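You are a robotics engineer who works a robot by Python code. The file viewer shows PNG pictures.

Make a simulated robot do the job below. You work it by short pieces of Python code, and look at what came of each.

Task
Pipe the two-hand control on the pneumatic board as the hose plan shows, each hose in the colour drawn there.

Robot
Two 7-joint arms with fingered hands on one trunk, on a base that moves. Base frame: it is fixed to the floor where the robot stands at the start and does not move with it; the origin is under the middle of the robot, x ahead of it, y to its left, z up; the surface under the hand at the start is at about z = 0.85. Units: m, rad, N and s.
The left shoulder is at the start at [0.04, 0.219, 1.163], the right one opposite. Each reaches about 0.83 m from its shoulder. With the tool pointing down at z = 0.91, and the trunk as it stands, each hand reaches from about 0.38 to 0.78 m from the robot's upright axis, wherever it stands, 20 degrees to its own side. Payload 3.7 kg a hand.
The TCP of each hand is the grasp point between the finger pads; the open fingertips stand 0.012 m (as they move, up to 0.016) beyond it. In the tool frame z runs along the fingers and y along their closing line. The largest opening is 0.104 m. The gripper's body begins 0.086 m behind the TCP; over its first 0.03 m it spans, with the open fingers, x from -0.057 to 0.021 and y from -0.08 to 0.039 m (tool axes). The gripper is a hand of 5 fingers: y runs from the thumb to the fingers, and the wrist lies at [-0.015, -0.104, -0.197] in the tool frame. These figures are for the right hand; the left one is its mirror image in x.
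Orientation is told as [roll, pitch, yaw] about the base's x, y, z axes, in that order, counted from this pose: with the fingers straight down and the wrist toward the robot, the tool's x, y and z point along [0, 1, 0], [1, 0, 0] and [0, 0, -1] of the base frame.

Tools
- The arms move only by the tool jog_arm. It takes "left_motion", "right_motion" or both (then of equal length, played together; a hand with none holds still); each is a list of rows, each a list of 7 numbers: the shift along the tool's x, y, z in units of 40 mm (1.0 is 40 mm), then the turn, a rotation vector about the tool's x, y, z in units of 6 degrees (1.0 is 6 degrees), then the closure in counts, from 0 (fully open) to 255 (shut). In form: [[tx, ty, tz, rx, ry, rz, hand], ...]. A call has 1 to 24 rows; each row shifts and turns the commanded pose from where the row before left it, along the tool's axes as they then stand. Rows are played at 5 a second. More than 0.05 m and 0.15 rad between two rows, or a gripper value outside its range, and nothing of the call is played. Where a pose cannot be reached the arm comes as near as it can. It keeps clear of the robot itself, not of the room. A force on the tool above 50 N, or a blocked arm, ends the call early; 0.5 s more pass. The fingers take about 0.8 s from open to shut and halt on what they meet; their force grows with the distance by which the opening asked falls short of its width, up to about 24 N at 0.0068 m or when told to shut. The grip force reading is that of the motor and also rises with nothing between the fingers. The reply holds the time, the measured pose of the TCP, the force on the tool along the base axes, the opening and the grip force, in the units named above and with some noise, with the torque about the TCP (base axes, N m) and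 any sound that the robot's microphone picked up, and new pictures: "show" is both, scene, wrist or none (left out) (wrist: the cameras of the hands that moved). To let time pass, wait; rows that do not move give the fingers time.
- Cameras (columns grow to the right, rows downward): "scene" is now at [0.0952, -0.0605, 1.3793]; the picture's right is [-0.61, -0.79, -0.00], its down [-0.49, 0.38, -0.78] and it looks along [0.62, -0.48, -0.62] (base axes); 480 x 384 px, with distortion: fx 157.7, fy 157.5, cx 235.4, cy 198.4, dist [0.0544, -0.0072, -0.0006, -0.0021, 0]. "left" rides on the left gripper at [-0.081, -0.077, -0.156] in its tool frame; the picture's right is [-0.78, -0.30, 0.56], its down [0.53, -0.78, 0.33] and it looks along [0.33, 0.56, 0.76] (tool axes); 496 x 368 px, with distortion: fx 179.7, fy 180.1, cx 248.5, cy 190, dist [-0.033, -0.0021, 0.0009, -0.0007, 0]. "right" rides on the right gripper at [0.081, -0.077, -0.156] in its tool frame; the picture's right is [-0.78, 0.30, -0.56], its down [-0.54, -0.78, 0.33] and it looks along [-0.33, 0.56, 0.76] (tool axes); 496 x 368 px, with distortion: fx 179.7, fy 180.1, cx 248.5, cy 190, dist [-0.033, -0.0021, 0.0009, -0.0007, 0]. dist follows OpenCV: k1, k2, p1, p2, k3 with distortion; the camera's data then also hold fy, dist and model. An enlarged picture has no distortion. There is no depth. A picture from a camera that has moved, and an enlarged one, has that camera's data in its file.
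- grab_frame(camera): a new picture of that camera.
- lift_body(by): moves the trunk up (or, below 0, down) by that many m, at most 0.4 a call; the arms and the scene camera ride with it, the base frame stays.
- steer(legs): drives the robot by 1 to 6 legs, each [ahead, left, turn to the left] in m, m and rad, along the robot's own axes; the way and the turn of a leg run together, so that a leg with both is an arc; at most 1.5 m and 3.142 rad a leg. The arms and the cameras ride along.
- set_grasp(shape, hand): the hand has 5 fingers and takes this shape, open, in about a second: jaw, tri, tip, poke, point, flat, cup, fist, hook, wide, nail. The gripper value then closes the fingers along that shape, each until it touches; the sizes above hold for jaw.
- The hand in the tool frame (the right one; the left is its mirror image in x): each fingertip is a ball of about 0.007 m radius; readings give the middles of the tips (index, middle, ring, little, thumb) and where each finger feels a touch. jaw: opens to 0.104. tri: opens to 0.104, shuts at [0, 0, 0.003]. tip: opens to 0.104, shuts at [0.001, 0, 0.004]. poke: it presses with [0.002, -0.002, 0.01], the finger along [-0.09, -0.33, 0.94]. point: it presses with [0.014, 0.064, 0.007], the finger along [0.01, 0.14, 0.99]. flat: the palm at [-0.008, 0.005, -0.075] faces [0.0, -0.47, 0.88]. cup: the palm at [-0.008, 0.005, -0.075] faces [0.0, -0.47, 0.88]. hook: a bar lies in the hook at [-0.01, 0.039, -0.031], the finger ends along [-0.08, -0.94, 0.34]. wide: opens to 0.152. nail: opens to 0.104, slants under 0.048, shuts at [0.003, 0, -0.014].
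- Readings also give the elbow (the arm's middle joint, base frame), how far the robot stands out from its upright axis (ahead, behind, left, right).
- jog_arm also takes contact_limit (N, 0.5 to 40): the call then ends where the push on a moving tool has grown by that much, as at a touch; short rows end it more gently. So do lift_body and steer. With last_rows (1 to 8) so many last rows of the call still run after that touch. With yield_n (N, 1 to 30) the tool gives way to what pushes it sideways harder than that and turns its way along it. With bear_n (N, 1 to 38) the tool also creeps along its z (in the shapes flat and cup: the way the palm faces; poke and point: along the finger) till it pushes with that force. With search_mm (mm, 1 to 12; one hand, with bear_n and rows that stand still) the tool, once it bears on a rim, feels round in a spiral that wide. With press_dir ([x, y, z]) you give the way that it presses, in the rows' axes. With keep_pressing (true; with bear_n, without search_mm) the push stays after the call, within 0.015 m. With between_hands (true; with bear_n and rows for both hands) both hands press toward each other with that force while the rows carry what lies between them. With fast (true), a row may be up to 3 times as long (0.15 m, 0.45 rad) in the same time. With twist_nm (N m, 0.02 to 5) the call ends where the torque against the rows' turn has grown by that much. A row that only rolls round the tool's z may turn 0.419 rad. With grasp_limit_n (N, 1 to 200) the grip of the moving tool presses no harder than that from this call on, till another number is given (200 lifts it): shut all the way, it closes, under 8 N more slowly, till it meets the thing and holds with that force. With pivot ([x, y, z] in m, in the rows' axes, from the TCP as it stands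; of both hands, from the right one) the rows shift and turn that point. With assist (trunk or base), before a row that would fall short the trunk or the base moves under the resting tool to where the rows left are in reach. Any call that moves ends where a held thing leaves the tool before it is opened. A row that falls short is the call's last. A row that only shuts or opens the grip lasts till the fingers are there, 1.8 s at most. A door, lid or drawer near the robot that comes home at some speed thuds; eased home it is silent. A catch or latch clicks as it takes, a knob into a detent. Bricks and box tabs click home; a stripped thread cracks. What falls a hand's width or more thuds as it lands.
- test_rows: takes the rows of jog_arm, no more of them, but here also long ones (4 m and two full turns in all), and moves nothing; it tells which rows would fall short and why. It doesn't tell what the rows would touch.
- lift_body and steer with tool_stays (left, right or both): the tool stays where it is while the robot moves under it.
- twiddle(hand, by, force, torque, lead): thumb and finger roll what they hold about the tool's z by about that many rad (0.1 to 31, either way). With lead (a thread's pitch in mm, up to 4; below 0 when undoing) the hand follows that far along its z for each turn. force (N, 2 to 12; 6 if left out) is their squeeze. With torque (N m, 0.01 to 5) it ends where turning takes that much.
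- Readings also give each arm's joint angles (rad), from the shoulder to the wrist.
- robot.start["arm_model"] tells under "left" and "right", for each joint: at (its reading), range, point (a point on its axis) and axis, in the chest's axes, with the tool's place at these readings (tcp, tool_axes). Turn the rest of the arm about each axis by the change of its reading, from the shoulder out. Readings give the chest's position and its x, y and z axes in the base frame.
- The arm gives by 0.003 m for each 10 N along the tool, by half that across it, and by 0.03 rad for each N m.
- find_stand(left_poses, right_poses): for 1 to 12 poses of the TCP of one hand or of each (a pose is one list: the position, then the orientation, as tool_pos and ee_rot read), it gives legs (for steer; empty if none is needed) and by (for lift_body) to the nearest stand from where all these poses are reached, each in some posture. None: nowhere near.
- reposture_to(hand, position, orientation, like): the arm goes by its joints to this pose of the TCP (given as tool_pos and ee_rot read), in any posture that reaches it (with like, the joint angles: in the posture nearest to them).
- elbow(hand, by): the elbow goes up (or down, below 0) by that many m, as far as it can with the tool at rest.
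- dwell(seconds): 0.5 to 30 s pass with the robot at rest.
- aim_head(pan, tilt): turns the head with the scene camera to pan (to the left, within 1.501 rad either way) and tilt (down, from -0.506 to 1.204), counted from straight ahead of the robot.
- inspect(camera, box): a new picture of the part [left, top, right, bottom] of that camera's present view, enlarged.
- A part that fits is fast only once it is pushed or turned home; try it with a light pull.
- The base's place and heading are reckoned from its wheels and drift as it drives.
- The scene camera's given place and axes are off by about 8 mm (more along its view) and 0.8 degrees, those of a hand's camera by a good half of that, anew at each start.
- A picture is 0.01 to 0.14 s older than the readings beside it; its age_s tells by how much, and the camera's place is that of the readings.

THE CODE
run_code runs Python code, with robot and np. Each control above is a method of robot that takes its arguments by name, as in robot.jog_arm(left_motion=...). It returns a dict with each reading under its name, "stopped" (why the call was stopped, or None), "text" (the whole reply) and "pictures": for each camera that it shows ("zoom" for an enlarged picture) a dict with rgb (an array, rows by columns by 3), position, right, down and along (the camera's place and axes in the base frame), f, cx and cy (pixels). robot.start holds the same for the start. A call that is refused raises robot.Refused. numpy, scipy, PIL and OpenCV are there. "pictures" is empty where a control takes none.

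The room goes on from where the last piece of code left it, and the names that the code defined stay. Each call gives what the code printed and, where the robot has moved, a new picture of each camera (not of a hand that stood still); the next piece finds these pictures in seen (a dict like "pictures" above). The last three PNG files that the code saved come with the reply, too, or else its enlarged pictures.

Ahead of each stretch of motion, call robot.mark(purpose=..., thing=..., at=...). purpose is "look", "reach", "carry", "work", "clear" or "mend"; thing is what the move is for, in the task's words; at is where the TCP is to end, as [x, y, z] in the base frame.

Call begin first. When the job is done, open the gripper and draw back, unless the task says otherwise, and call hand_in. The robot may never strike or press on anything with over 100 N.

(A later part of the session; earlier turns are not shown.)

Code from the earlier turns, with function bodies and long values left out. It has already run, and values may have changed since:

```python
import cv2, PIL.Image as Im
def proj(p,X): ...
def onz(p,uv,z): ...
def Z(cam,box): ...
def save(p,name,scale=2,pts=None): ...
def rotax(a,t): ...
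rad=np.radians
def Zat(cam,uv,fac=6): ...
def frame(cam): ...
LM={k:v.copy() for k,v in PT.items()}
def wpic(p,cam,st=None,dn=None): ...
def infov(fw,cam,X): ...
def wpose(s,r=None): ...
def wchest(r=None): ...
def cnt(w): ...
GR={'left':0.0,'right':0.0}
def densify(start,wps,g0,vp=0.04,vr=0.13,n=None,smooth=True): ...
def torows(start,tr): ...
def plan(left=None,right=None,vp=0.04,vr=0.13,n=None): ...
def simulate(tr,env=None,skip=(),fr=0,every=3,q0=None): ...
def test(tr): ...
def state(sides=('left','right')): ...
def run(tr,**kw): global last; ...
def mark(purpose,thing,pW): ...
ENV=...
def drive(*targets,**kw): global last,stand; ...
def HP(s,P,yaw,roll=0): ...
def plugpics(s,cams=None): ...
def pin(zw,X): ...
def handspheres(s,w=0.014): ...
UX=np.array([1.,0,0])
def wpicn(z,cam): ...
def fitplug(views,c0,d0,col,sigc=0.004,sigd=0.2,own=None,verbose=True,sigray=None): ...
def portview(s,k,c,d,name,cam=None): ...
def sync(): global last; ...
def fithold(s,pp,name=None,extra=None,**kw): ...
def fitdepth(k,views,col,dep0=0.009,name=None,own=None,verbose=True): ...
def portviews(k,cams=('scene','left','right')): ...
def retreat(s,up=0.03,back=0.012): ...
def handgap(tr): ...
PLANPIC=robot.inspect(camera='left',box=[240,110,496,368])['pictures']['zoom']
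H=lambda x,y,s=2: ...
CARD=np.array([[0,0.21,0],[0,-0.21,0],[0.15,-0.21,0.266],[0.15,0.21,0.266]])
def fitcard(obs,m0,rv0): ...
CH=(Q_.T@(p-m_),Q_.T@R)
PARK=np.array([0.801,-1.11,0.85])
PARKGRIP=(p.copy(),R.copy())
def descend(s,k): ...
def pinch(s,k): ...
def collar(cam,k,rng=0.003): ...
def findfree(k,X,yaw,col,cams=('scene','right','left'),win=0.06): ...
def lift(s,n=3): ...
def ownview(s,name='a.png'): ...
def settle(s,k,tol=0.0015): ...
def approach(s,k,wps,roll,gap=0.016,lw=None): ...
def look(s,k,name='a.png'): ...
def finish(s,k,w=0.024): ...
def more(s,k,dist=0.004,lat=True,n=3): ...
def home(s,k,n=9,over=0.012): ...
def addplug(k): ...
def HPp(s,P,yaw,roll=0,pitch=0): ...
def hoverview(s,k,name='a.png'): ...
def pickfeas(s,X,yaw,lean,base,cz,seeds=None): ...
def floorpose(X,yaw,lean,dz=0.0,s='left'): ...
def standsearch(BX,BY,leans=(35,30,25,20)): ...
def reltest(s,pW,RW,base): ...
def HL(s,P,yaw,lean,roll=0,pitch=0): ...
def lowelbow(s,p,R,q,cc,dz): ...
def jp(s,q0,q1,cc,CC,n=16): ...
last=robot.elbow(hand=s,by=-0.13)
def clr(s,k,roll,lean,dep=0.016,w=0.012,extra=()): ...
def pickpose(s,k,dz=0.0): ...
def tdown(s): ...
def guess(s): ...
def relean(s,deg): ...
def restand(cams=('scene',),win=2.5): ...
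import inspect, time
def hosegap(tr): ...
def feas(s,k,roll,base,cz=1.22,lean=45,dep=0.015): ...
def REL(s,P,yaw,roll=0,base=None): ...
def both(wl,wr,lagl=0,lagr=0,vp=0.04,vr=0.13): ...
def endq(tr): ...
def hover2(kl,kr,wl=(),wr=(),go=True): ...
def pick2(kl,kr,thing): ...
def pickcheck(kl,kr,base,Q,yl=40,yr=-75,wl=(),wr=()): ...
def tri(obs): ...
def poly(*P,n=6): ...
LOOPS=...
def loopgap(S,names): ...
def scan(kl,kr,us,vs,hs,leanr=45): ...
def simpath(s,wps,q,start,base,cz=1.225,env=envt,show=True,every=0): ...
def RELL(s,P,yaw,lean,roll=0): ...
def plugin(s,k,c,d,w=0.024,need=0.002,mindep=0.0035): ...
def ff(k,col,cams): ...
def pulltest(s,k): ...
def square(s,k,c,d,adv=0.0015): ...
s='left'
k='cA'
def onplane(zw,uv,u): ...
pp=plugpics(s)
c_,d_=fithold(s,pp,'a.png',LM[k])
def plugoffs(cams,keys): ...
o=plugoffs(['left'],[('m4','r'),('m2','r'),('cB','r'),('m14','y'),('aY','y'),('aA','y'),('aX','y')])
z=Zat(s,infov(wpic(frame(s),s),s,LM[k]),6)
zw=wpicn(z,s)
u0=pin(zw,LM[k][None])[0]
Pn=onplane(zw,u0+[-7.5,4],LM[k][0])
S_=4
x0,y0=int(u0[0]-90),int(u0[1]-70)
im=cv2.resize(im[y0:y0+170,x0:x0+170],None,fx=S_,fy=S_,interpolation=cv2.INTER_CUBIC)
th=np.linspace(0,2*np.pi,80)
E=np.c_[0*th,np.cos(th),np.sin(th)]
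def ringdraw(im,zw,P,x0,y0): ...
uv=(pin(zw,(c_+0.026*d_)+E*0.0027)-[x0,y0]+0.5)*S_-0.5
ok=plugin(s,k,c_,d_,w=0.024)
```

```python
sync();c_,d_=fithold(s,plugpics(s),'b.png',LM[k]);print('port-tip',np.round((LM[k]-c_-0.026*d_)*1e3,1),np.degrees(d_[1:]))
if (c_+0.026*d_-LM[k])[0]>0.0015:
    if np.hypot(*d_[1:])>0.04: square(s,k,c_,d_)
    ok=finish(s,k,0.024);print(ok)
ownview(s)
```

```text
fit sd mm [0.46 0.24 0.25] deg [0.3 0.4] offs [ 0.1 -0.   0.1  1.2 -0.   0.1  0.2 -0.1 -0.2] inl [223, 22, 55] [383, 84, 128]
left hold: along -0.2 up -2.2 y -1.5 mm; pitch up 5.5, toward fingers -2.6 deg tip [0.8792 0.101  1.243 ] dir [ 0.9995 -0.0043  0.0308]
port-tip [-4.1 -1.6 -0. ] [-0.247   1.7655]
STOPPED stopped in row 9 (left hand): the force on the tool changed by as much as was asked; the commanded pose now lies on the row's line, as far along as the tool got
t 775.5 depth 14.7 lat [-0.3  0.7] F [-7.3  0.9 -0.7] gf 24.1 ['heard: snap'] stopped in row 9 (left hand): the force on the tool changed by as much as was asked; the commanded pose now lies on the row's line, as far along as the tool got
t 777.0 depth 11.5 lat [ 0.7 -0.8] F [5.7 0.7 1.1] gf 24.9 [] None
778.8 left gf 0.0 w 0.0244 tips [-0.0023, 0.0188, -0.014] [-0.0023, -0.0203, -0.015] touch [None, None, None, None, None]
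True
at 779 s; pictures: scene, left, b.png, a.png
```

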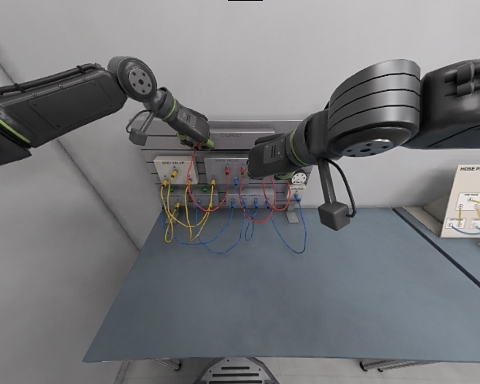

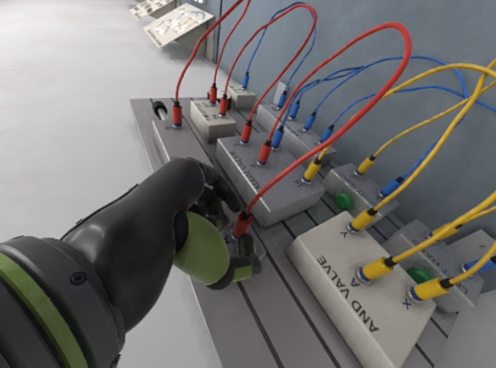

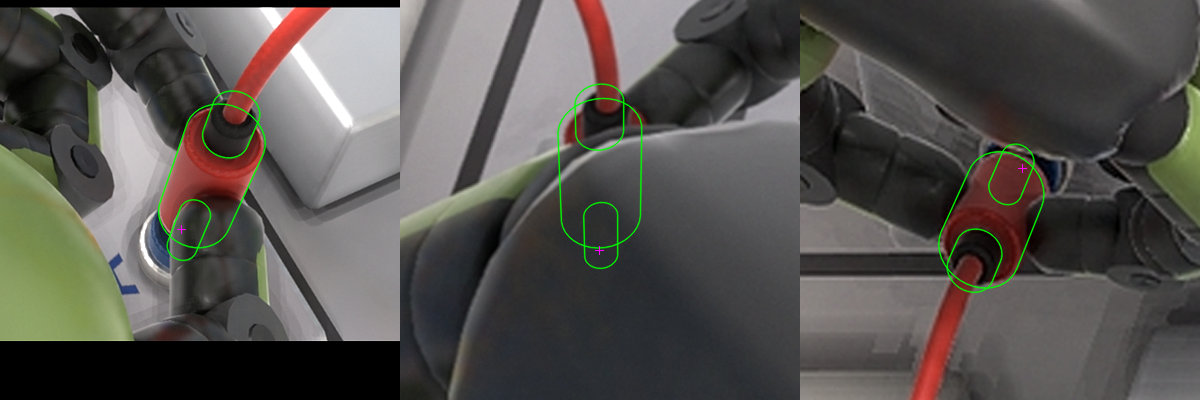

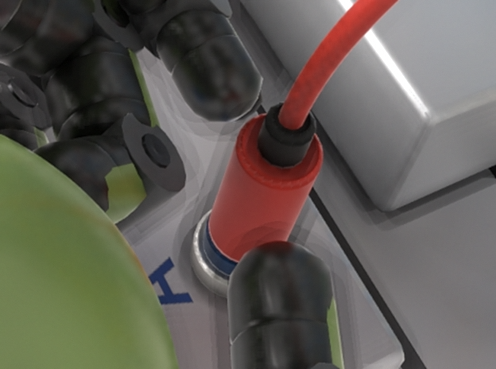

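```python
addplug('cA')
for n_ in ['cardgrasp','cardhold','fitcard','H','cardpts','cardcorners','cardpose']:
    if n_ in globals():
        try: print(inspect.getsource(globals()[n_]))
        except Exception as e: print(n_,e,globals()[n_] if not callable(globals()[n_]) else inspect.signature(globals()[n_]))
print('CH',CH);print('PARKGRIP',PARKGRIP)
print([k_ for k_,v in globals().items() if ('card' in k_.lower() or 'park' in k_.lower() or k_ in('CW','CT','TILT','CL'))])
print({k_:ENV[k_] for k_ in ('parked','theirplan','table2','back')})
```

```text
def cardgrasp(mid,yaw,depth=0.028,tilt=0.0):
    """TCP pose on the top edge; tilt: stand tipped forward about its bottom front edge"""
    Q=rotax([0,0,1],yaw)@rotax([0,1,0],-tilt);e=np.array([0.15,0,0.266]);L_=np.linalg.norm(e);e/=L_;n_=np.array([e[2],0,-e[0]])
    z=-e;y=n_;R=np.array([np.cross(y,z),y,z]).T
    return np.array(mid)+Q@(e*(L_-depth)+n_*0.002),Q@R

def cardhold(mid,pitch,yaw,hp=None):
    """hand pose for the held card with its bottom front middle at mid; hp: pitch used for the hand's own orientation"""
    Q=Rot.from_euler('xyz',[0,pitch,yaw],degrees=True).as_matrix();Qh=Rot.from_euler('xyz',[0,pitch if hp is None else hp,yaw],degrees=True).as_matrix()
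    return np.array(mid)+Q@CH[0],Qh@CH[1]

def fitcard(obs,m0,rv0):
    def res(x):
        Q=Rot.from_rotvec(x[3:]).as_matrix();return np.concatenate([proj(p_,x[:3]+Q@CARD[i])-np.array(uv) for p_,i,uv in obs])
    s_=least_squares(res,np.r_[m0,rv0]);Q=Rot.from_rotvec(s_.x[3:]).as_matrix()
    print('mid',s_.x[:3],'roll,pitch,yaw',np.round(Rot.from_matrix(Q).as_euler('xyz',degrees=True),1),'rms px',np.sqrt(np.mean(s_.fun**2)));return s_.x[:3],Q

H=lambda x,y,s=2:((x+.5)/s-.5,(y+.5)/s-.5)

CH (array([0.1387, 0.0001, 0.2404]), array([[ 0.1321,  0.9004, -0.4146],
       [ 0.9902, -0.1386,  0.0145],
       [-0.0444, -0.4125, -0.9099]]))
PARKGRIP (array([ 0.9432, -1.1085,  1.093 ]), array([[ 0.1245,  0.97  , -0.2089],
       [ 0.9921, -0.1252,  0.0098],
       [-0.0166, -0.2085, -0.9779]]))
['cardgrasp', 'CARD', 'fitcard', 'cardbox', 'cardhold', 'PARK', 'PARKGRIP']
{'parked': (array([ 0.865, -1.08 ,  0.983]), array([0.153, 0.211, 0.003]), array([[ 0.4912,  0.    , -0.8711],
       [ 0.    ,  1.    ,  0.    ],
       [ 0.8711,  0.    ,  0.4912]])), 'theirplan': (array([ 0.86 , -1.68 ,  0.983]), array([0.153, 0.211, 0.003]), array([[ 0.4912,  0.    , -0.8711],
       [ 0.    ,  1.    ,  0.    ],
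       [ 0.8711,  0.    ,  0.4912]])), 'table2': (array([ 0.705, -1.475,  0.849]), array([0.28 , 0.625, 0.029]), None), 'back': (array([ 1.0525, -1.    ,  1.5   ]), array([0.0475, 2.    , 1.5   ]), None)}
at 779 s; pictures: none, as the robot has not moved
```

```python
print(np.round(handspheres('left',0.019),3)); print(CARD,PARK)
LOOPS['red3']=poly([.84,.10,1.242],[.78,.10,1.23],[.72,.09,1.18],[.68,.06,1.12],[.72,.02,1.11],[.78,.006,1.14],[.84,.006,1.15])
def Rdown(lean=0,yaw=0):
    R0=np.array([[0,1,0],[1,0,0],[0,0,-1.]]);return rotax([0,0,1],rad(yaw))@rotax([0,1,0],rad(lean))@R0
print(Rdown(12))
sync()
wl=[retreat('left'),HP('left',[0.75,0.14,1.29],-5,-10),(np.array([0.64,0.215,1.18]),Rdown(0,0))]
wr=[HP('right',[0.62,-0.30,1.02],-35,0)]
tr=both(wl,wr);simulate(tr,every=2);handgap(tr);test(tr)
c,C=wchest();simpath('left',wl,np.array(last['left_joint angles']),wpose('left'),(c[0],c[1],0.1));simpath('right',wr,np.array(last['right_joint angles']),wpose('right'),(c[0],c[1],0.1))
```

```text
[[-0.002  0.019 -0.012  0.007]
 [-0.003  0.034 -0.026  0.009]
 [-0.005  0.047 -0.048  0.01 ]
 [-0.006  0.031 -0.072  0.01 ]
 [-0.008  0.018 -0.095  0.014]
 [-0.002 -0.019 -0.014  0.008]
 [-0.002 -0.041 -0.024  0.01 ]
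 [-0.002 -0.049 -0.06   0.014]
 [-0.    -0.045 -0.105  0.02 ]
 [ 0.009  0.025 -0.034  0.01 ]
 [ 0.009  0.    -0.037  0.01 ]
 [ 0.026  0.022 -0.042  0.01 ]
 [ 0.025 -0.002 -0.045  0.01 ]
 [ 0.041  0.018 -0.054  0.01 ]
 [ 0.039 -0.003 -0.053  0.01 ]
 [ 0.044  0.015 -0.075  0.01 ]
 [-0.     0.005 -0.1    0.024]
 [ 0.034  0.005 -0.095  0.024]
 [-0.    -0.025 -0.115  0.024]
 [ 0.034 -0.025 -0.112  0.024]
 [ 0.015 -0.052 -0.128  0.036]
 [ 0.015 -0.071 -0.153  0.038]
 [ 0.015 -0.104 -0.197  0.05 ]
 [-0.085 -0.083 -0.165  0.02 ]
 [-0.045 -0.08  -0.16   0.012]]
[[ 0.     0.21   0.   ]
 [ 0.    -0.21   0.   ]
 [ 0.15  -0.21   0.266]
 [ 0.15   0.21   0.266]] [ 0.801 -1.11   0.85 ]
[[ 0.      0.9781 -0.2079]
 [ 1.      0.      0.    ]
 [ 0.     -0.2079 -0.9781]]
  left 0 [ 2.01  0.57 -1.61  1.34  1.86 -1.08 -1.12] el [0.54 0.36 1.34] e 0.0 (0.0093, 'plcA', 'ttip')
  left 2 [ 2.08  0.75 -1.58  1.6   1.87 -1.09 -1.05] el [0.51 0.4  1.35] e 0.0 (0.0453, 'recA', 'itip')
  left 4 [ 2.14  0.92 -1.57  1.83  1.85 -1.08 -0.91] el [0.47 0.44 1.34] e 0.0 (0.0952, 'recA', 'itip')
  left 6 [ 2.18  0.97 -1.62  1.94  1.74 -1.06 -0.57] el [0.45 0.45 1.34] e 0.0 (0.1048, 'recA', 'itip')
  left 8 [ 2.22  1.01 -1.66  2.03  1.64 -1.08 -0.23] el [0.44 0.46 1.34] e 0.0 (0.1037, 'wall', 'elbow')
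  left 10 [ 2.25  1.04 -1.69  2.1   1.56 -1.14  0.08] el [0.43 0.47 1.33] e 0.0 (0.0983, 'wall', 'elbow')
  left 12 [ 2.27  1.07 -1.71  2.17  1.51 -1.21  0.37] el [0.42 0.47 1.33] e 0.0 (0.0938, 'wall', 'elbow')
  left 14 [ 2.29  1.09 -1.73  2.22  1.49 -1.29  0.64] el [0.42 0.48 1.33] e 0.0 (0.0898, 'wall', 'elbow')
  left 16 [ 2.3   1.12 -1.75  2.26  1.49 -1.37  0.89] el [0.41 0.48 1.33] e 0.0 (0.0854, 'wall', 'elbow')
  left 18 [ 2.3   1.15 -1.77  2.29  1.51 -1.44  1.1 ] el [0.4  0.48 1.32] e 0.0 (0.0808, 'wall', 'elbow')
  left 19 [ 2.31  1.15 -1.77  2.29  1.52 -1.46  1.13] el [0.4  0.49 1.32] e 0.0 (0.0799, 'wall', 'elbow')
left worst (0.0093, 'plcA', 'ttip', 0)
  right 0 [ 2.4   0.76 -1.83  2.23  1.46 -0.99 -0.01] el [ 0.46 -0.44  1.4 ] e 0.0 (0.1566, 'recB', 'itip')
  right 2 [ 2.38  0.83 -1.87  2.32  1.36 -0.99  0.06] el [ 0.45 -0.46  1.39] e 0.0 (0.1556, 'recB', 'rPIP')
  right 4 [ 2.36  0.91 -1.92  2.4   1.25 -1.    0.13] el [ 0.45 -0.47  1.37] e 0.0 (0.1584, 'recB', 'lPIP')
  right 6 [ 2.32  1.   -1.97  2.48  1.13 -1.01  0.18] el [ 0.44 -0.49  1.35] e 0.0 (0.1657, 'recB', 'lPIP')
  right 8 [ 2.28  1.09 -2.02  2.49  1.01 -1.02  0.21] el [ 0.42 -0.51  1.33] e 0.023 (0.1584, 'retO', 'rPIP')
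  right 10 [ 2.23  1.2  -2.07  2.49  0.89 -1.03  0.22] el [ 0.4  -0.52  1.3 ] e 0.049 (0.1447, 'retO', 'rPIP')
  right 12 [ 2.17  1.31 -2.14  2.49  0.76 -1.02  0.21] el [ 0.38 -0.54  1.27] e 0.069 (0.1493, 'retO', 'rPIP')
  right 14 [ 2.11  1.43 -2.2   2.49  0.63 -0.99  0.2 ] el [ 0.35 -0.55  1.25] e 0.08 (0.1533, 'regP', 'iDIP')
  right 16 [ 2.05  1.54 -2.26  2.49  0.5  -0.94  0.18] el [ 0.32 -0.55  1.23] e 0.08 (0.1584, 'regP', 'iDIP')
  right 18 [ 1.99  1.63 -2.31  2.49  0.38 -0.88  0.18] el [ 0.3  -0.55  1.21] e 0.07 (0.1559, 'table', 'itip')
  right 19 [ 1.98  1.64 -2.32  2.49  0.36 -0.87  0.18] el [ 0.29 -0.55  1.21] e 0.067 (0.1513, 'table', 'itip')
right worst (0.1445, 'retO', 'rPIP', 11)
arm gap (0.163, 'iMCP', 'lPIP', 0)
right hand would fall short: row 9, 10, 11, 12, 13, 14, 15, 16, 17, 18, 20 (row 9: joint 4 at its end (1 is at the shoulder); short by 0.009 m and 0.017 rad; the last pose is in reach with the trunk moved by -0.2 m; with assist the robot looks for a place from which the rows are in reach)
left fingertips at the last pose, as now bent (base frame): [[0.644, 0.077, 1.193], [0.623, 0.091, 1.226], [0.623, 0.108, 1.235], [0.624, 0.119, 1.241], [0.605, 0.084, 1.194]]
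right fingertips at the last pose, as now bent (base frame): [[0.529, -0.406, 1.02], [0.502, -0.411, 1.052], [0.504, -0.417, 1.07], [0.505, -0.42, 1.082], [0.503, -0.431, 1.022]]
   left 20 [ 2.31  1.16 -1.77  2.29  1.52 -1.46  1.13] el [0.4  0.49 1.32] lim 0.22 e 0.000 q6 1.06 (0.0196, 'fitcA', 'ttip') (0.022, 'red3', 'ttip')
   right 10 [ 1.99  1.64 -2.33  2.49  0.37 -0.87  0.18] el [ 0.29 -0.55  1.21] lim 0.02 e 0.081 q6 0.87 (0.154, 'regP', 'iDIP') (0.022, 'red2', 'iPIP')
at 779 s; pictures: scene
```

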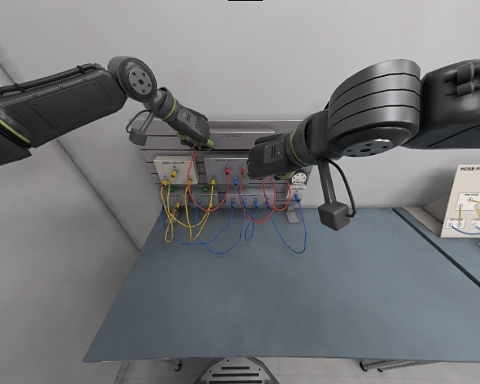

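```python
wr=[HP('right',[0.685,-0.29,1.21],-22,-4),HP('right',[0.715,-0.38,1.04],-25,0)]
tr=both(wl,wr);simulate(tr,every=0);handgap(tr)
simpath('right',wr,np.array(last['right_joint angles']),wpose('right'),(c[0],c[1],0.1))
t_=robot.test_rows(**{s_+'_motion':torows(wpose(s_),t)[:24] for s_,t in tr.items()})['text'];print(len(tr['left']),t_[:100])
if t_.startswith('every'):
    mark('clear','red hose at CYLINDER A',tr['left'][-1][0]);run(tr);sync();state()
    fw=wpic(frame('scene'),'scene');save(Zat('scene',proj(fw,[0.85,0.01,1.07]),2.6),'a.png',2.4)
    save(PLANPIC,'b.png',2)
```

```text
left worst (0.0093, 'plcA', 'ttip', 0)
right worst (0.1283, 'regP', 'iDIP', 19)
arm gap (0.165, 'iMCP', 'iPIP', 0)
   right 12 [ 2.09  1.6  -2.24  2.12  1.22 -0.5  -0.72] el [ 0.3  -0.55  1.22] lim 0.22 e 0.000 q6 0.50 (0.1271, 'regP', 'iDIP') (0.057, 'red2', 'itip')
20 every row is in reach
left fingertips at the last pose, as now bent (base frame): [[0.644, 0.077, 1.
left p [0.6391 0.2136 1.1783] d [ 0.0015  0.7107 -0.7035] F [ 0.4 -0.4  0. ] w 0.0244 gf 0.1 
   q [ 2.29  1.16 -1.76  2.29  1.51 -1.46  1.12] el [0.402 0.485 1.316] (0.0796, 'wall', 'elbow')
right p [ 0.7261 -0.3831  1.0316] d [ 0.9064 -0.4225 -0.0034] F [-0.5 -0.4  0.4] w 0.0215 gf 0.0 
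   q [ 1.98  1.59 -2.12  2.12  1.22 -0.51 -0.7 ] el [ 0.307 -0.554  1.22 ] (0.2211, 'table', 'cam')
t 783.8 chest [ 0.2526 -0.0196  1.2238] stopped None {}
at 784 s; pictures: scene, right, left, a.png, b.png
```

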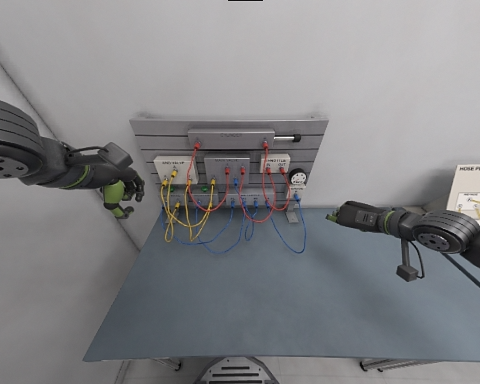

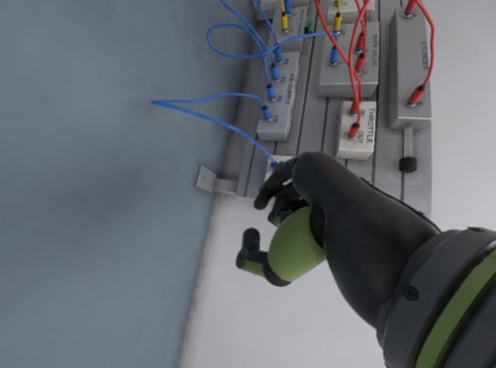

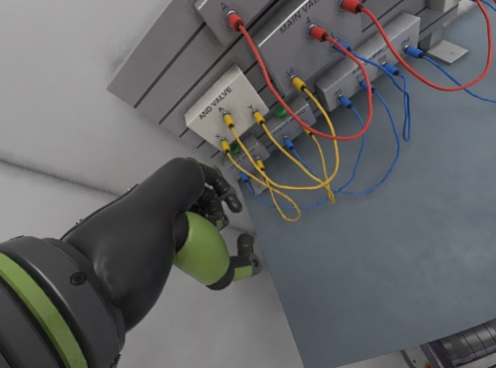

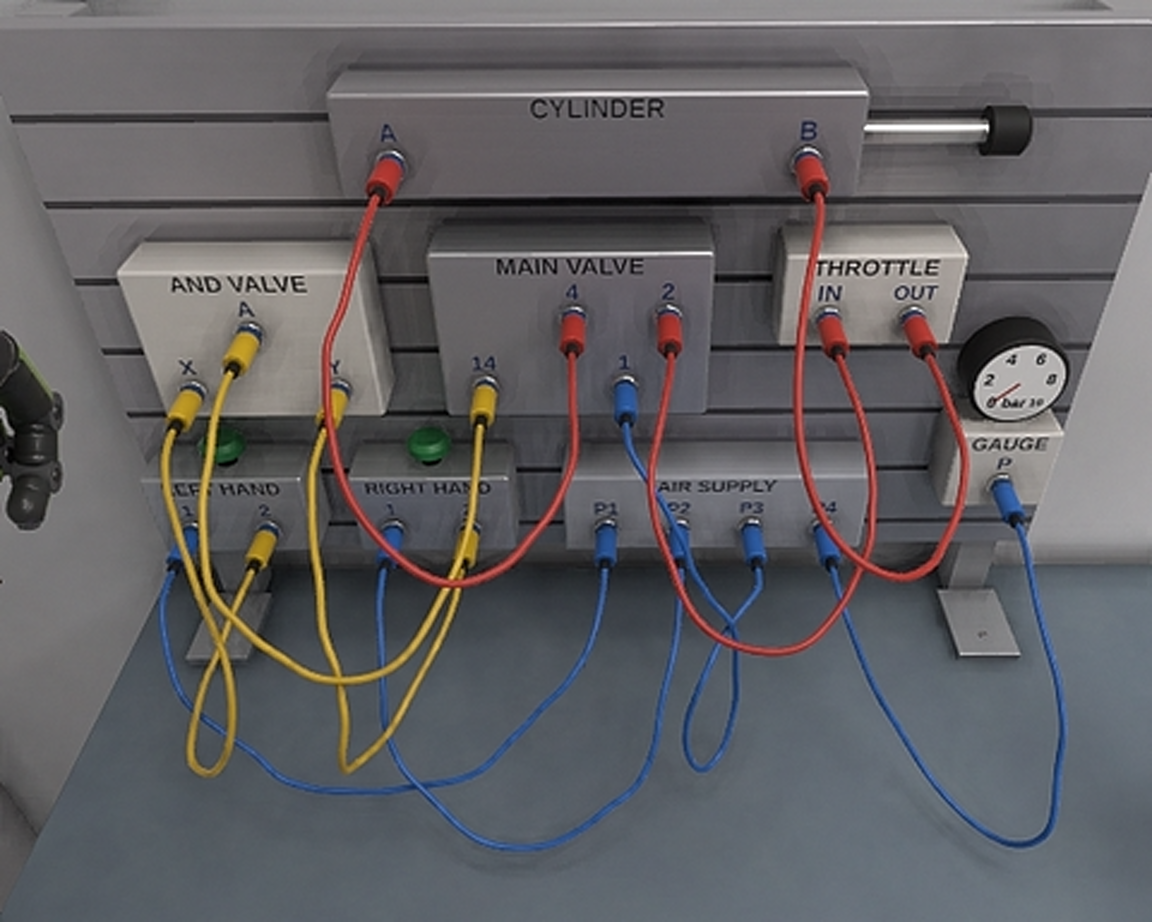

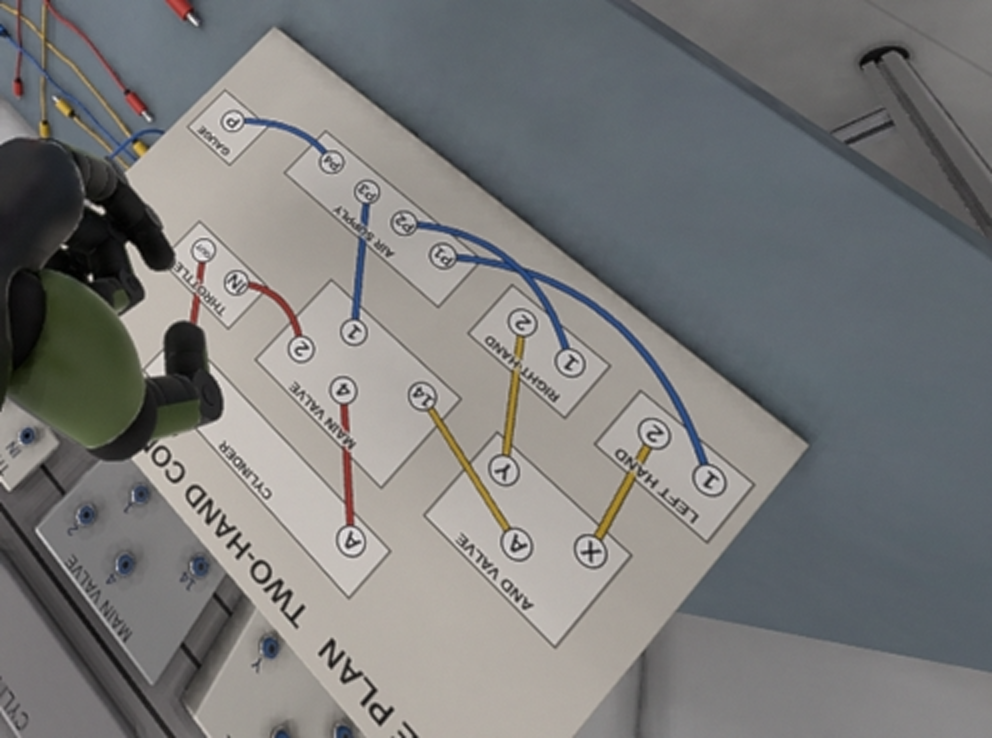

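```python
COLS={**{k_:'b' for k_ in ('P1','P2','P3','P4','gP','L1','R1','m1')},**{k_:'y' for k_ in ('L2','aX','R2','aY','aA','m14')},**{k_:'r' for k_ in ('cA','m4','m2','tI','tO','cB')}}
def allplugs(name='a.png'):
    tiles=[];fw=wpic(frame('scene'),'scene')
    for kk in COLS:
        V=portviews(kk);dep=fitdepth(kk,V,COLS[kk],verbose=False);print(kk,round(dep*1e3,1),end='; ')
        z=[v for c_,v in V if c_=='scene'][0];uv=pin(z,(LM[kk]-UX*0.006)[None])[0];sc=z['f']/((LM[kk]-z['position'])@z['along']);m=200/(0.056*sc)
        M=np.array([[m,0,100-m*uv[0]],[0,m,100-m*uv[1]]]);t=cv2.warpAffine(z['rgb'],M,(200,200),flags=cv2.INTER_CUBIC);cv2.putText(t,kk,(4,18),0,0.6,(0,255,0),1);tiles.append(t)
    Im.fromarray(np.vstack([np.hstack(tiles[i:i+5]) for i in range(0,20,5)])).save(name)
allplugs()
fw=wpic(frame('scene'),'scene');zs=wpic(Zat('scene',proj(fw,[0.85,0.01,1.07]),2.6),'scene');fl=wpic(frame('left'),'left');fr=wpic(frame('right'),'right')
h=lambda x,y:H(x,y,2.4)
print()
print('R1-P2 apex',onz(zs,np.array(h(530,847)),0.853),tri([(zs,h(590,836)),(fl,(380,186))]))
print('L1-P1 apex',onz(zs,np.array(h(350,790)),0.853))
print('gauge apex',tri([(zs,h(1025,843)),(fr,(153,102))]))
print('L2-aX',tri([(zs,h(208,774)),(fl,(294,221))]),'R2-aY',tri([(zs,h(348,769)),(fl,(333,202))]))
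print('cA-m4',tri([(zs,h(462,584)),(fl,(345,138))]),'aA-14',tri([(zs,h(350,680)),(fl,(310,189))]),'m2-tI',tri([(zs,h(770,652)),(fl,(460,88))]))
print('m1-P3',tri([(zs,h(702,769)),(fl,(406,141))]))
```

```text
P1 16.0; P2 16.0; P3 16.0; P4 16.0; gP 11.0; L1 11.5; R1 16.0; m1 12.5; L2 11.5; aX 12.5; R2 12.5; aY 12.0; aA 10.5; m14 12.5; cA 8.5; m4 12.5; m2 12.0; tI 12.0; tO 12.0; cB 12.0; 
R1-P2 apex [0.717  0.0411 0.853 ] [0.7182 0.012  0.8458]
L1-P1 apex [0.7614 0.1682 0.853 ]
gauge apex [ 0.6917 -0.2649  0.8942]
L2-aX [0.6975 0.217  0.9624] R2-aY [0.6836 0.1298 0.9857]
cA-m4 [0.7274 0.0636 1.0798] aA-14 [0.7337 0.1453 0.992 ] m2-tI [ 0.714  -0.0979  1.0413]
m1-P3 [ 0.7588 -0.0727  0.8766]
at 784 s; pictures: a.png
```

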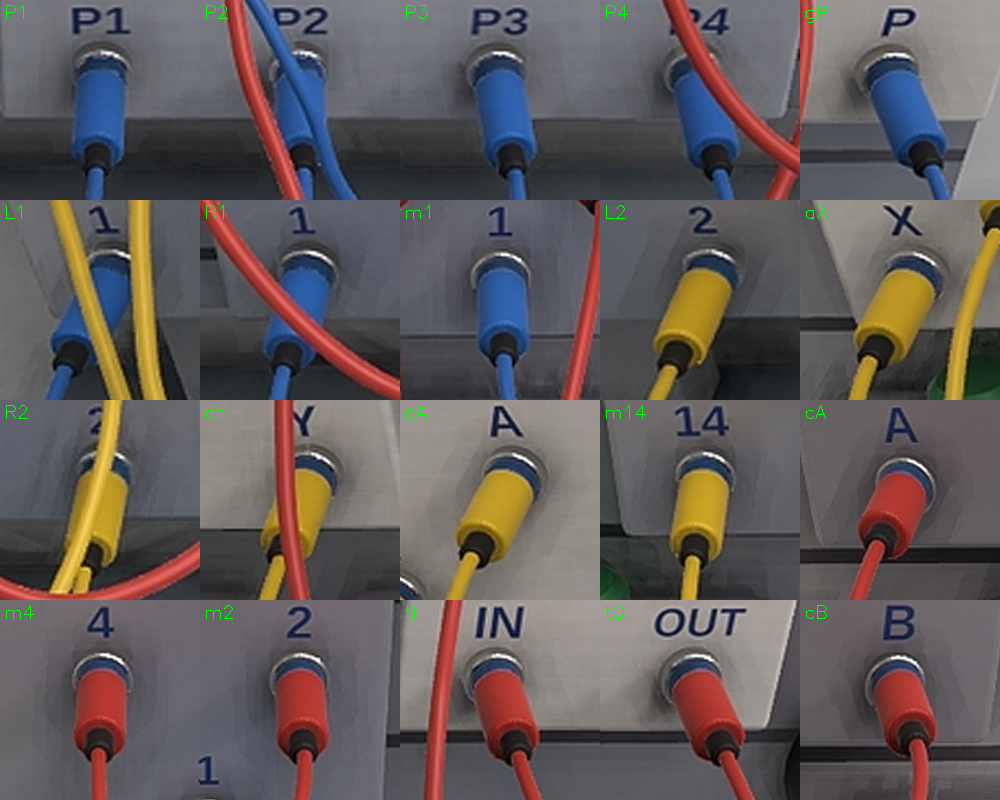

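```python
z=Zat('left',infov(wpic(frame('left'),'left'),'left',LM['cA']-UX*0.012),6);save(z,'b.png',1.5)
mark('reach','hose plan stand',PARKGRIP[0])
last=robot.set_grasp(shape='jaw',hand='left');GR['left']=0.0;sync()
drive((0.10,-0.38,0),(0.08,-1.03,0),(0.27,-1.33,0));sync();state()
```

```text
legs [[-0.153 -0.36  -0.002]
 [-0.02  -0.65   0.   ]
 [ 0.19  -0.3    0.   ]]
at [ 0.2733 -1.3579  1.2248] 0.021069676709038834 None
left p [ 0.6562 -1.1184  1.1795] d [-0.013   0.7083 -0.7058] F [0.6 0.3 0.7] w 0.0981 gf 0.1 
   q [ 2.29  1.16 -1.75  2.29  1.52 -1.46  1.12] el [ 0.413 -0.85   1.317] (0.32, 'table2', 'upper')
right p [ 0.7526 -1.7119  1.0323] d [ 0.914  -0.4058 -0.0051] F [-0.1  0.1  0.2] w 0.0215 gf 0.0 
   q [ 1.98  1.59 -2.11  2.12  1.23 -0.51 -0.7 ] el [ 0.337 -1.891  1.22 ] (0.194, 'table2', 'cam')
t 793.3 chest [ 0.2733 -1.3579  1.2248] stopped None {}
at 793 s; pictures: scene, right, left, b.png
```

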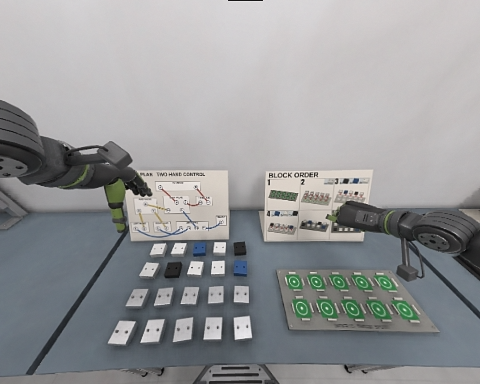

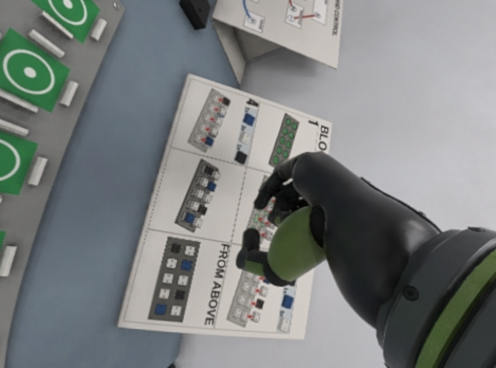

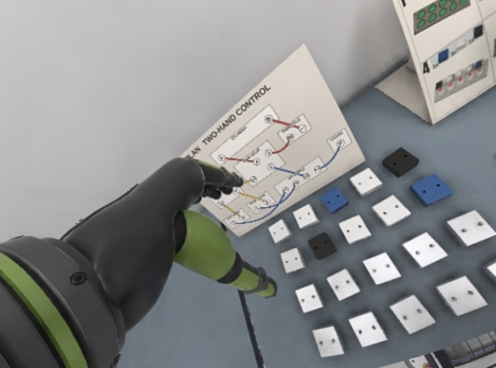

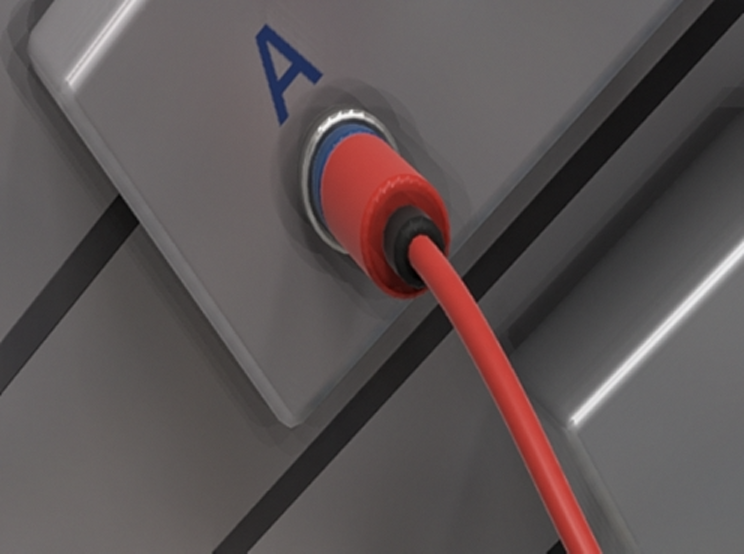

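```python
zS=Z('scene',[115,150,245,254]);save(zS,'a.png',2)
zL=Z('left',[170,30,400,200+0.6]);zL2=Z('left',[150,100,350,248.4]);save(zL,'b.png',2)
save(Z('right',[190,0,370,133.5]),'c.png',2);print(zS['rgb'].shape,zL['rgb'].shape)
```

```text
(384, 480, 3) (369, 496, 3)
at 793 s; pictures: a.png, b.png, c.png
```

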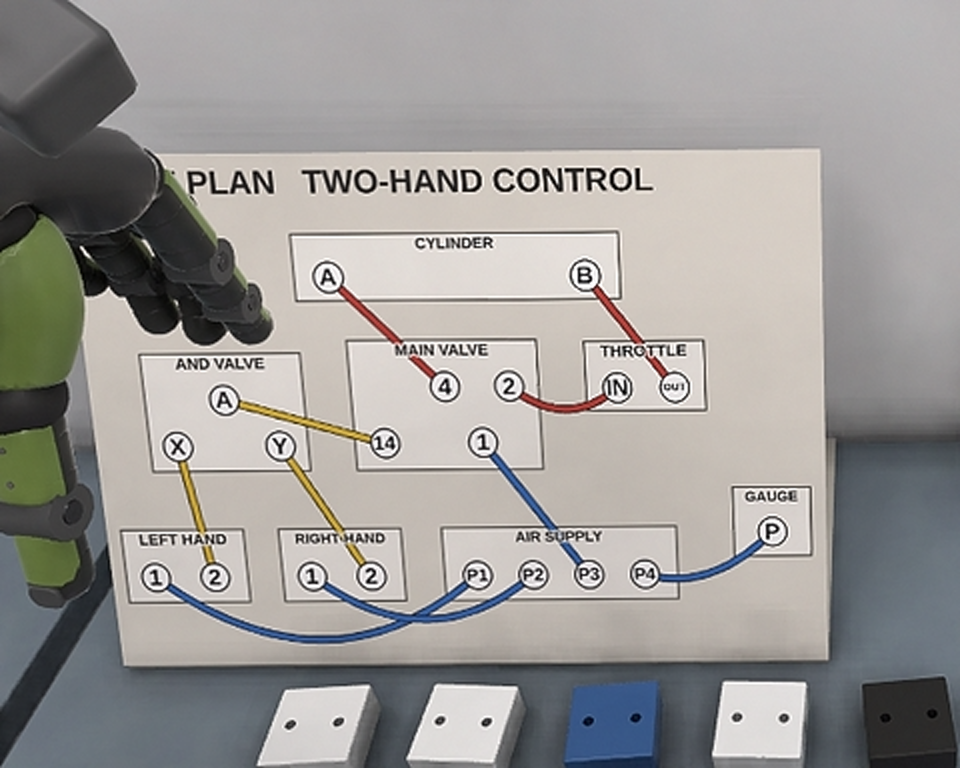

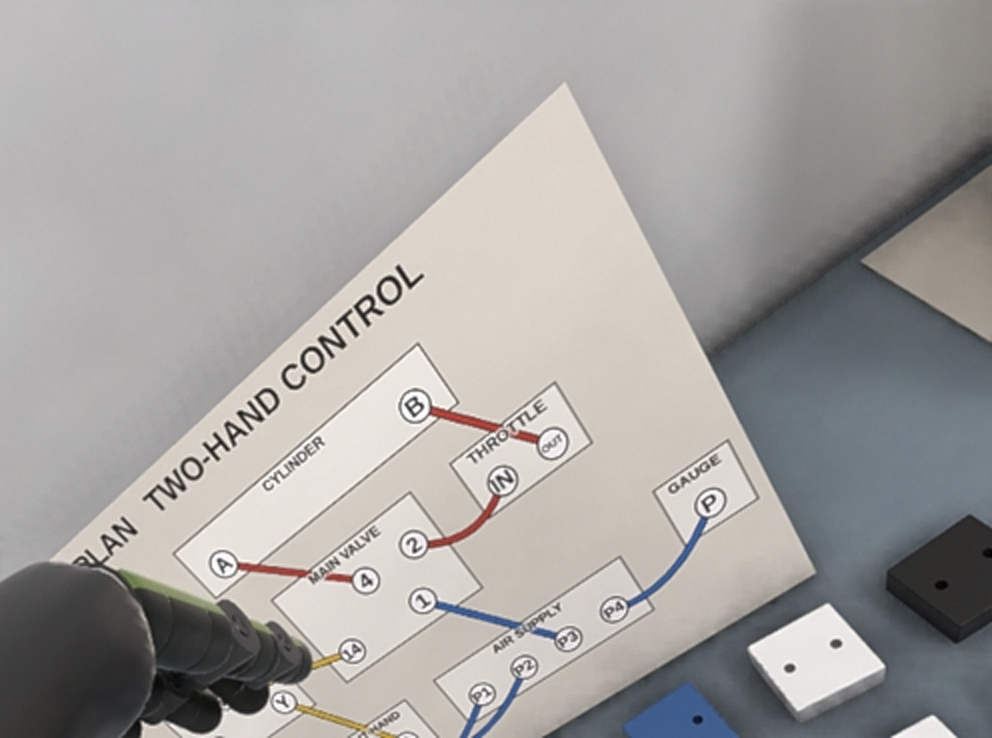

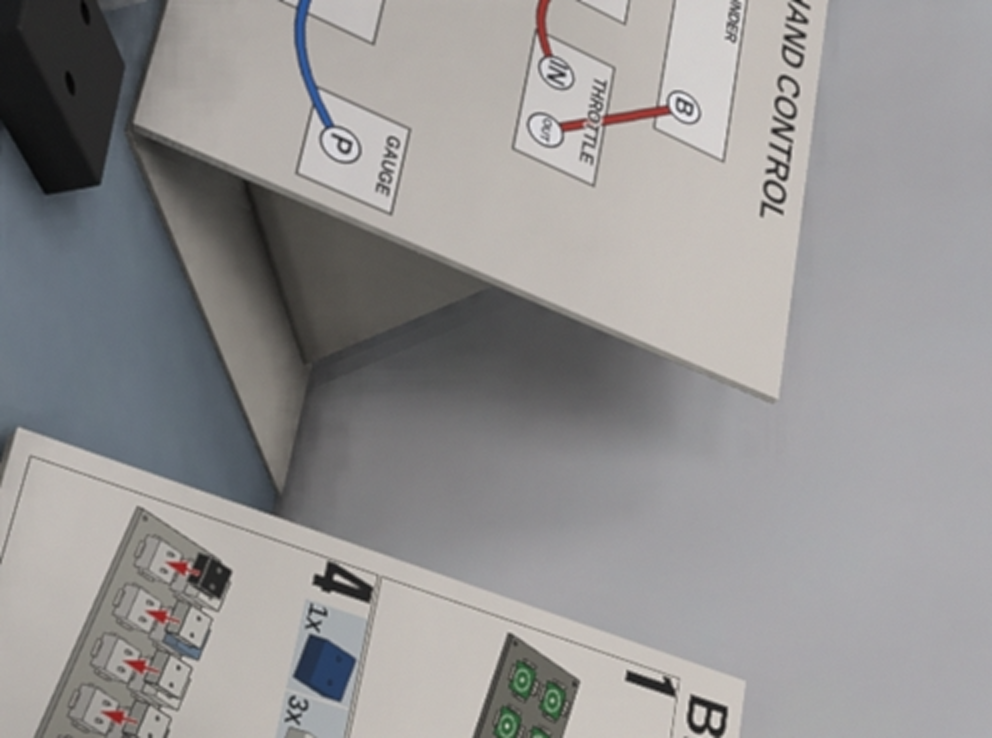

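```python
wS=wpic(zS,'scene');wL=wpic(zL,'left');wR=wpic(Z('right',[190,0,370,133.5]),'right')
obs=[(wS,0,H(124,665)),(wS,1,H(829,659)),(wS,2,H(820,149)),(wL,2,H(566,83)),(wL,1,H(817,574)),(wR,1,H(133,125)),(wR,2,H(777,399))]
mid,Qc=fitcard(obs,PARK,[0,0,0]);print('top mid',mid+Qc@np.array([0.15,0,0.266]))
print('tr',tri([(wS,H(820,149)),(wL,H(566,83)),(wR,H(777,399))]),'br',tri([(wS,H(829,659)),(wL,H(817,574)),(wR,H(133,125))]))
print('foot rear right',tri([(wS,H(835,437)),(wR,H(279,495))]),onz(wS,np.array(H(835,437)),0.853))
print('table back edge',onz(wS,np.array(H(900,440)),0.85),onz(wS,np.array(H(940,441)),0.85),onz(wL,np.array(H(760,325)),0.85))
print('block back top edges',[np.round(onz(wS,np.array(H(*p_)),0.866),3) for p_ in ((330,686),(480,685),(615,683),(765,682))])
print(last['left_fingertips'])
```

```text
mid [ 0.7958 -1.1095  0.8518] roll,pitch,yaw [0.1 0.  1. ] rms px 1.9287577843649488
top mid [ 0.946  -1.1076  1.1177]
tr [ 0.9476 -1.3178  1.1155] br [ 0.7986 -1.321   0.8559]
foot rear right [ 0.9919 -1.316   0.8524] [ 0.9932 -1.3164  0.853 ]
table back edge [ 0.9936 -1.3636  0.85  ] [ 0.9928 -1.3926  0.85  ] [ 0.9896 -1.4046  0.85  ]
block back top edges [array([ 0.771, -1.035,  0.866]), array([ 0.773, -1.121,  0.866]), array([ 0.775, -1.199,  0.866]), array([ 0.776, -1.285,  0.866])]
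[[-0.0056, 0.0577, 0.0037], [0.0112, 0.0596, 0.0041], [0.027, 0.06, -0.0002], [0.0425, 0.057, -0.0192], [0.0008, -0.0591, 0.0015]]
at 793 s; pictures: 3289_zoom.png
```

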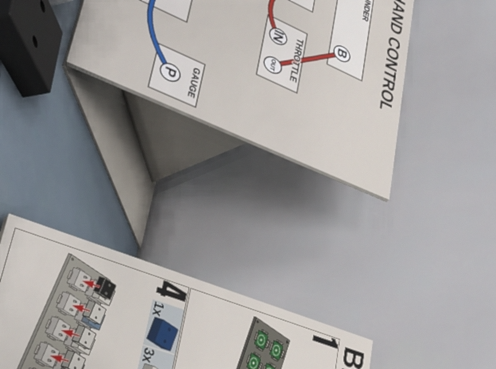

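```python
top=mid+Qc@np.array([0.15,0,0.266]);top[2]=1.1165
Rg=Rdown(5,-6.5);g30=cnt(0.03)
wl=[(np.array([0.86,top[1],1.168]),Rg,g30),(np.array([top[0]-0.008,top[1],1.143]),Rg,g30)]
tr=plan(left=wl,vp=0.035);simulate(tr,every=3,skip=('parked',));test(tr)
t=tr['left'];n_=len(t);print(n_,[np.round(x[0],3) for x in t[-4:]])
run({'left':t[:-3]});run({'left':t[-3:]},contact_limit=3);sync();state(['left']);print(last['left_fingertips'])
save(Zat('left',proj(wpic(frame('left'),'left'),wpose('left')[0]),2.5),'a.png',2);save(Zat('right',proj(wpic(frame('right'),'right'),wpose('left')[0]),4),'b.png',2)
```

```text
left 0 [ 2.27  1.13 -1.76  2.24  1.5  -1.44  1.1 ] el [ 0.42 -0.85  1.32] e 0.0 (0.2403, 'back', 'iPIP')
  left 3 [ 2.15  0.98 -1.8   1.91  1.5  -1.31  0.88] el [ 0.47 -0.88  1.33] e 0.0 (0.1685, 'back', 'iPIP')
  left 6 [ 2.04  0.78 -1.8   1.47  1.58 -1.23  0.59] el [ 0.52 -0.92  1.33] e 0.0 (0.0931, 'back', 'iPIP')
  left 9 [ 1.9   0.55 -1.78  1.01  1.64 -1.16  0.34] el [ 0.57 -0.98  1.31] e 0.0 (0.014, 'back', 'iPIP')
  left 10 [ 1.88  0.52 -1.77  0.94  1.66 -1.16  0.3 ] el [ 0.58 -0.99  1.31] e 0.0 (0.0039, 'back', 'iPIP')
left worst (0.0039, 'back', 'iPIP', 10)
every row is in reach
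left fingertips at the last pose, as now bent (base frame): [[0.739, -1.292, 1.135], [0.745, -1.276, 1.133], [0.751, -1.262, 1.137], [0.754, -1.246, 1.156], [0.629, -1.253, 1.146]]
11 [array([ 0.876, -1.108,  1.163]), array([ 0.905, -1.108,  1.154]), array([ 0.928, -1.108,  1.146]), array([ 0.938, -1.108,  1.143])]
STOPPED stopped in row 3 (left hand): the force on the tool changed by as much as was asked; the commanded pose now lies on the row's line, as far along as the tool got
left p [ 0.9318 -1.1085  1.1457] d [ 0.0198  0.7079 -0.7061] F [-1.8 -1.2  0.2] w 0.0295 gf 0.1 
   q [ 1.87  0.55 -1.72  1.    1.6  -1.18  0.33] el [ 0.572 -0.98   1.306] (0.0789, 'back', 'flange')
t 799.0 chest [ 0.272  -1.3577  1.2273] stopped stopped in row 3 (left hand): the force on the tool changed by as much as was asked; the commanded pose now lies on the row's line, as far along as the tool got {'left_touch': [None, [0.0116, 0.0569, -0.0333], None, None, None]}
[[-0.0057, 0.0212, 0.0041], [0.0105, 0.0225, 0.0041], [0.0263, 0.0228, -0.0003], [0.0437, 0.0251, -0.0119], [-0.0004, -0.0226, 0.0035]]
at 799 s; pictures: scene, left, a.png, b.png
```

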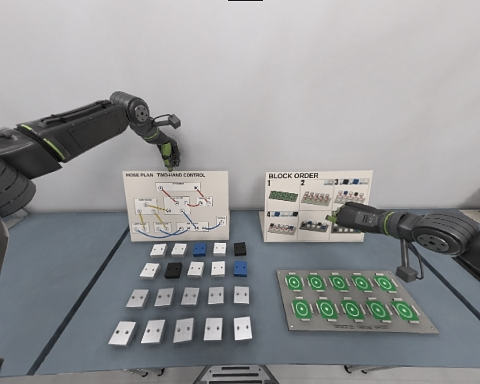

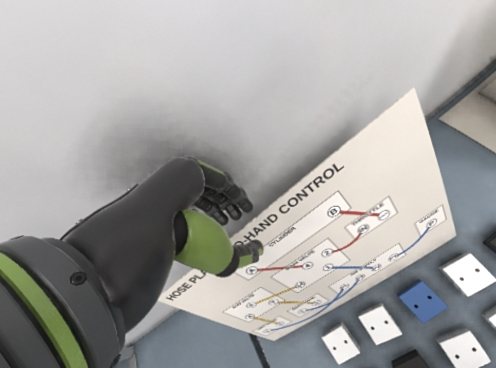

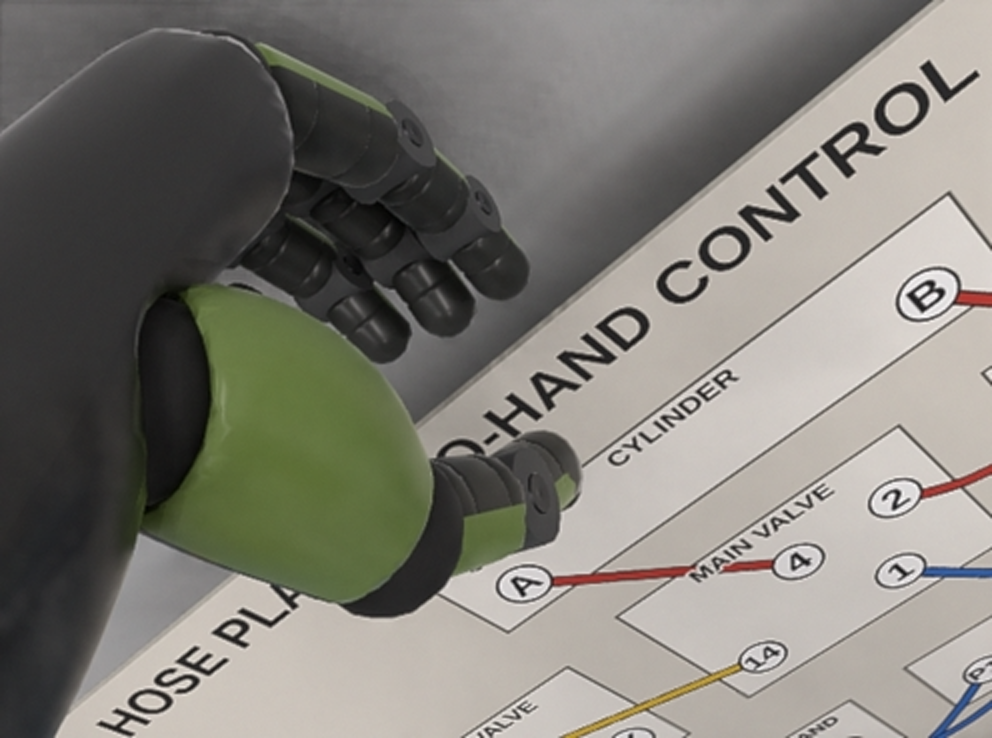

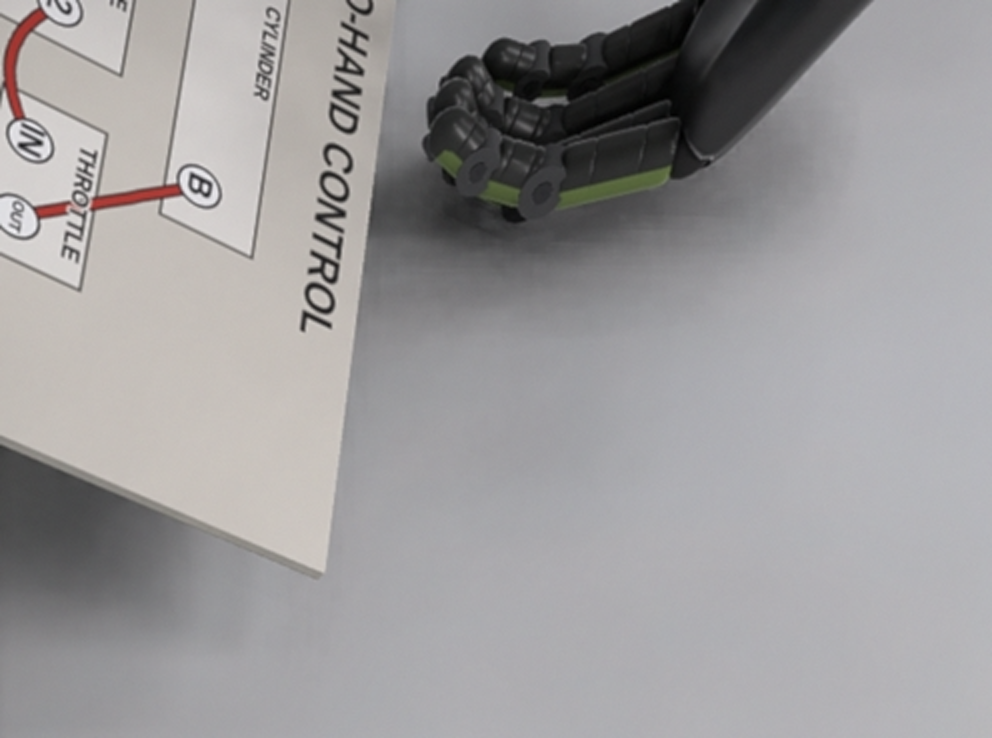

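```python
v0=top[1];du=top[0]-0.946
P=lambda u,z:np.array([u+du,v0,z])
rows=densify(wpose('left'),[(P(0.9335,1.142),Rdown(-3,-6.5)),(P(0.938,1.133),Rdown(-12,-6.5))],g30,n=4)
rows+=[(P(0.938,1.120),Rdown(-12,-6.5),g30),(P(0.938,1.108),Rdown(-12,-6.5),g30),(P(0.937,1.102),Rdown(-9,-6.5),cnt(0.026)),(P(0.936,1.098),Rdown(-5,-6.5),cnt(0.021))]
print(robot.test_rows(left_motion=torows(wpose('left'),rows))['text'][:80])
run({'left':rows},contact_limit=4);sync();state(['left']);print(last['left_fingertips'])
save(Zat('left',proj(wpic(frame('left'),'left'),wpose('left')[0]),2.5),'a.png',2);save(Zat('right',proj(wpic(frame('right'),'right'),wpose('left')[0]),4),'b.png',2)
```

```text
every row is in reach
left fingertips at the last pose, as now bent (base frame)
left p [ 0.934  -1.1059  1.099 ] d [ 0.145   0.6994 -0.6999] F [ 0.1 -0.2  0.5] w 0.0193 gf 0.1 
   q [ 1.81  0.7  -1.78  1.28  1.4  -0.92  0.55] el [ 0.553 -0.941  1.282] (0.087, 'parked', 'flange')
t 802.0 chest [ 0.2724 -1.3566  1.2261] stopped None {}
[[-0.0055, 0.0127, 0.0022], [0.0107, 0.0159, 0.0026], [0.0265, 0.0182, 0.0006], [0.0433, 0.0197, -0.0114], [-0.0008, -0.0091, 0.0008]]
at 802 s; pictures: scene, left, a.png, b.png
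```

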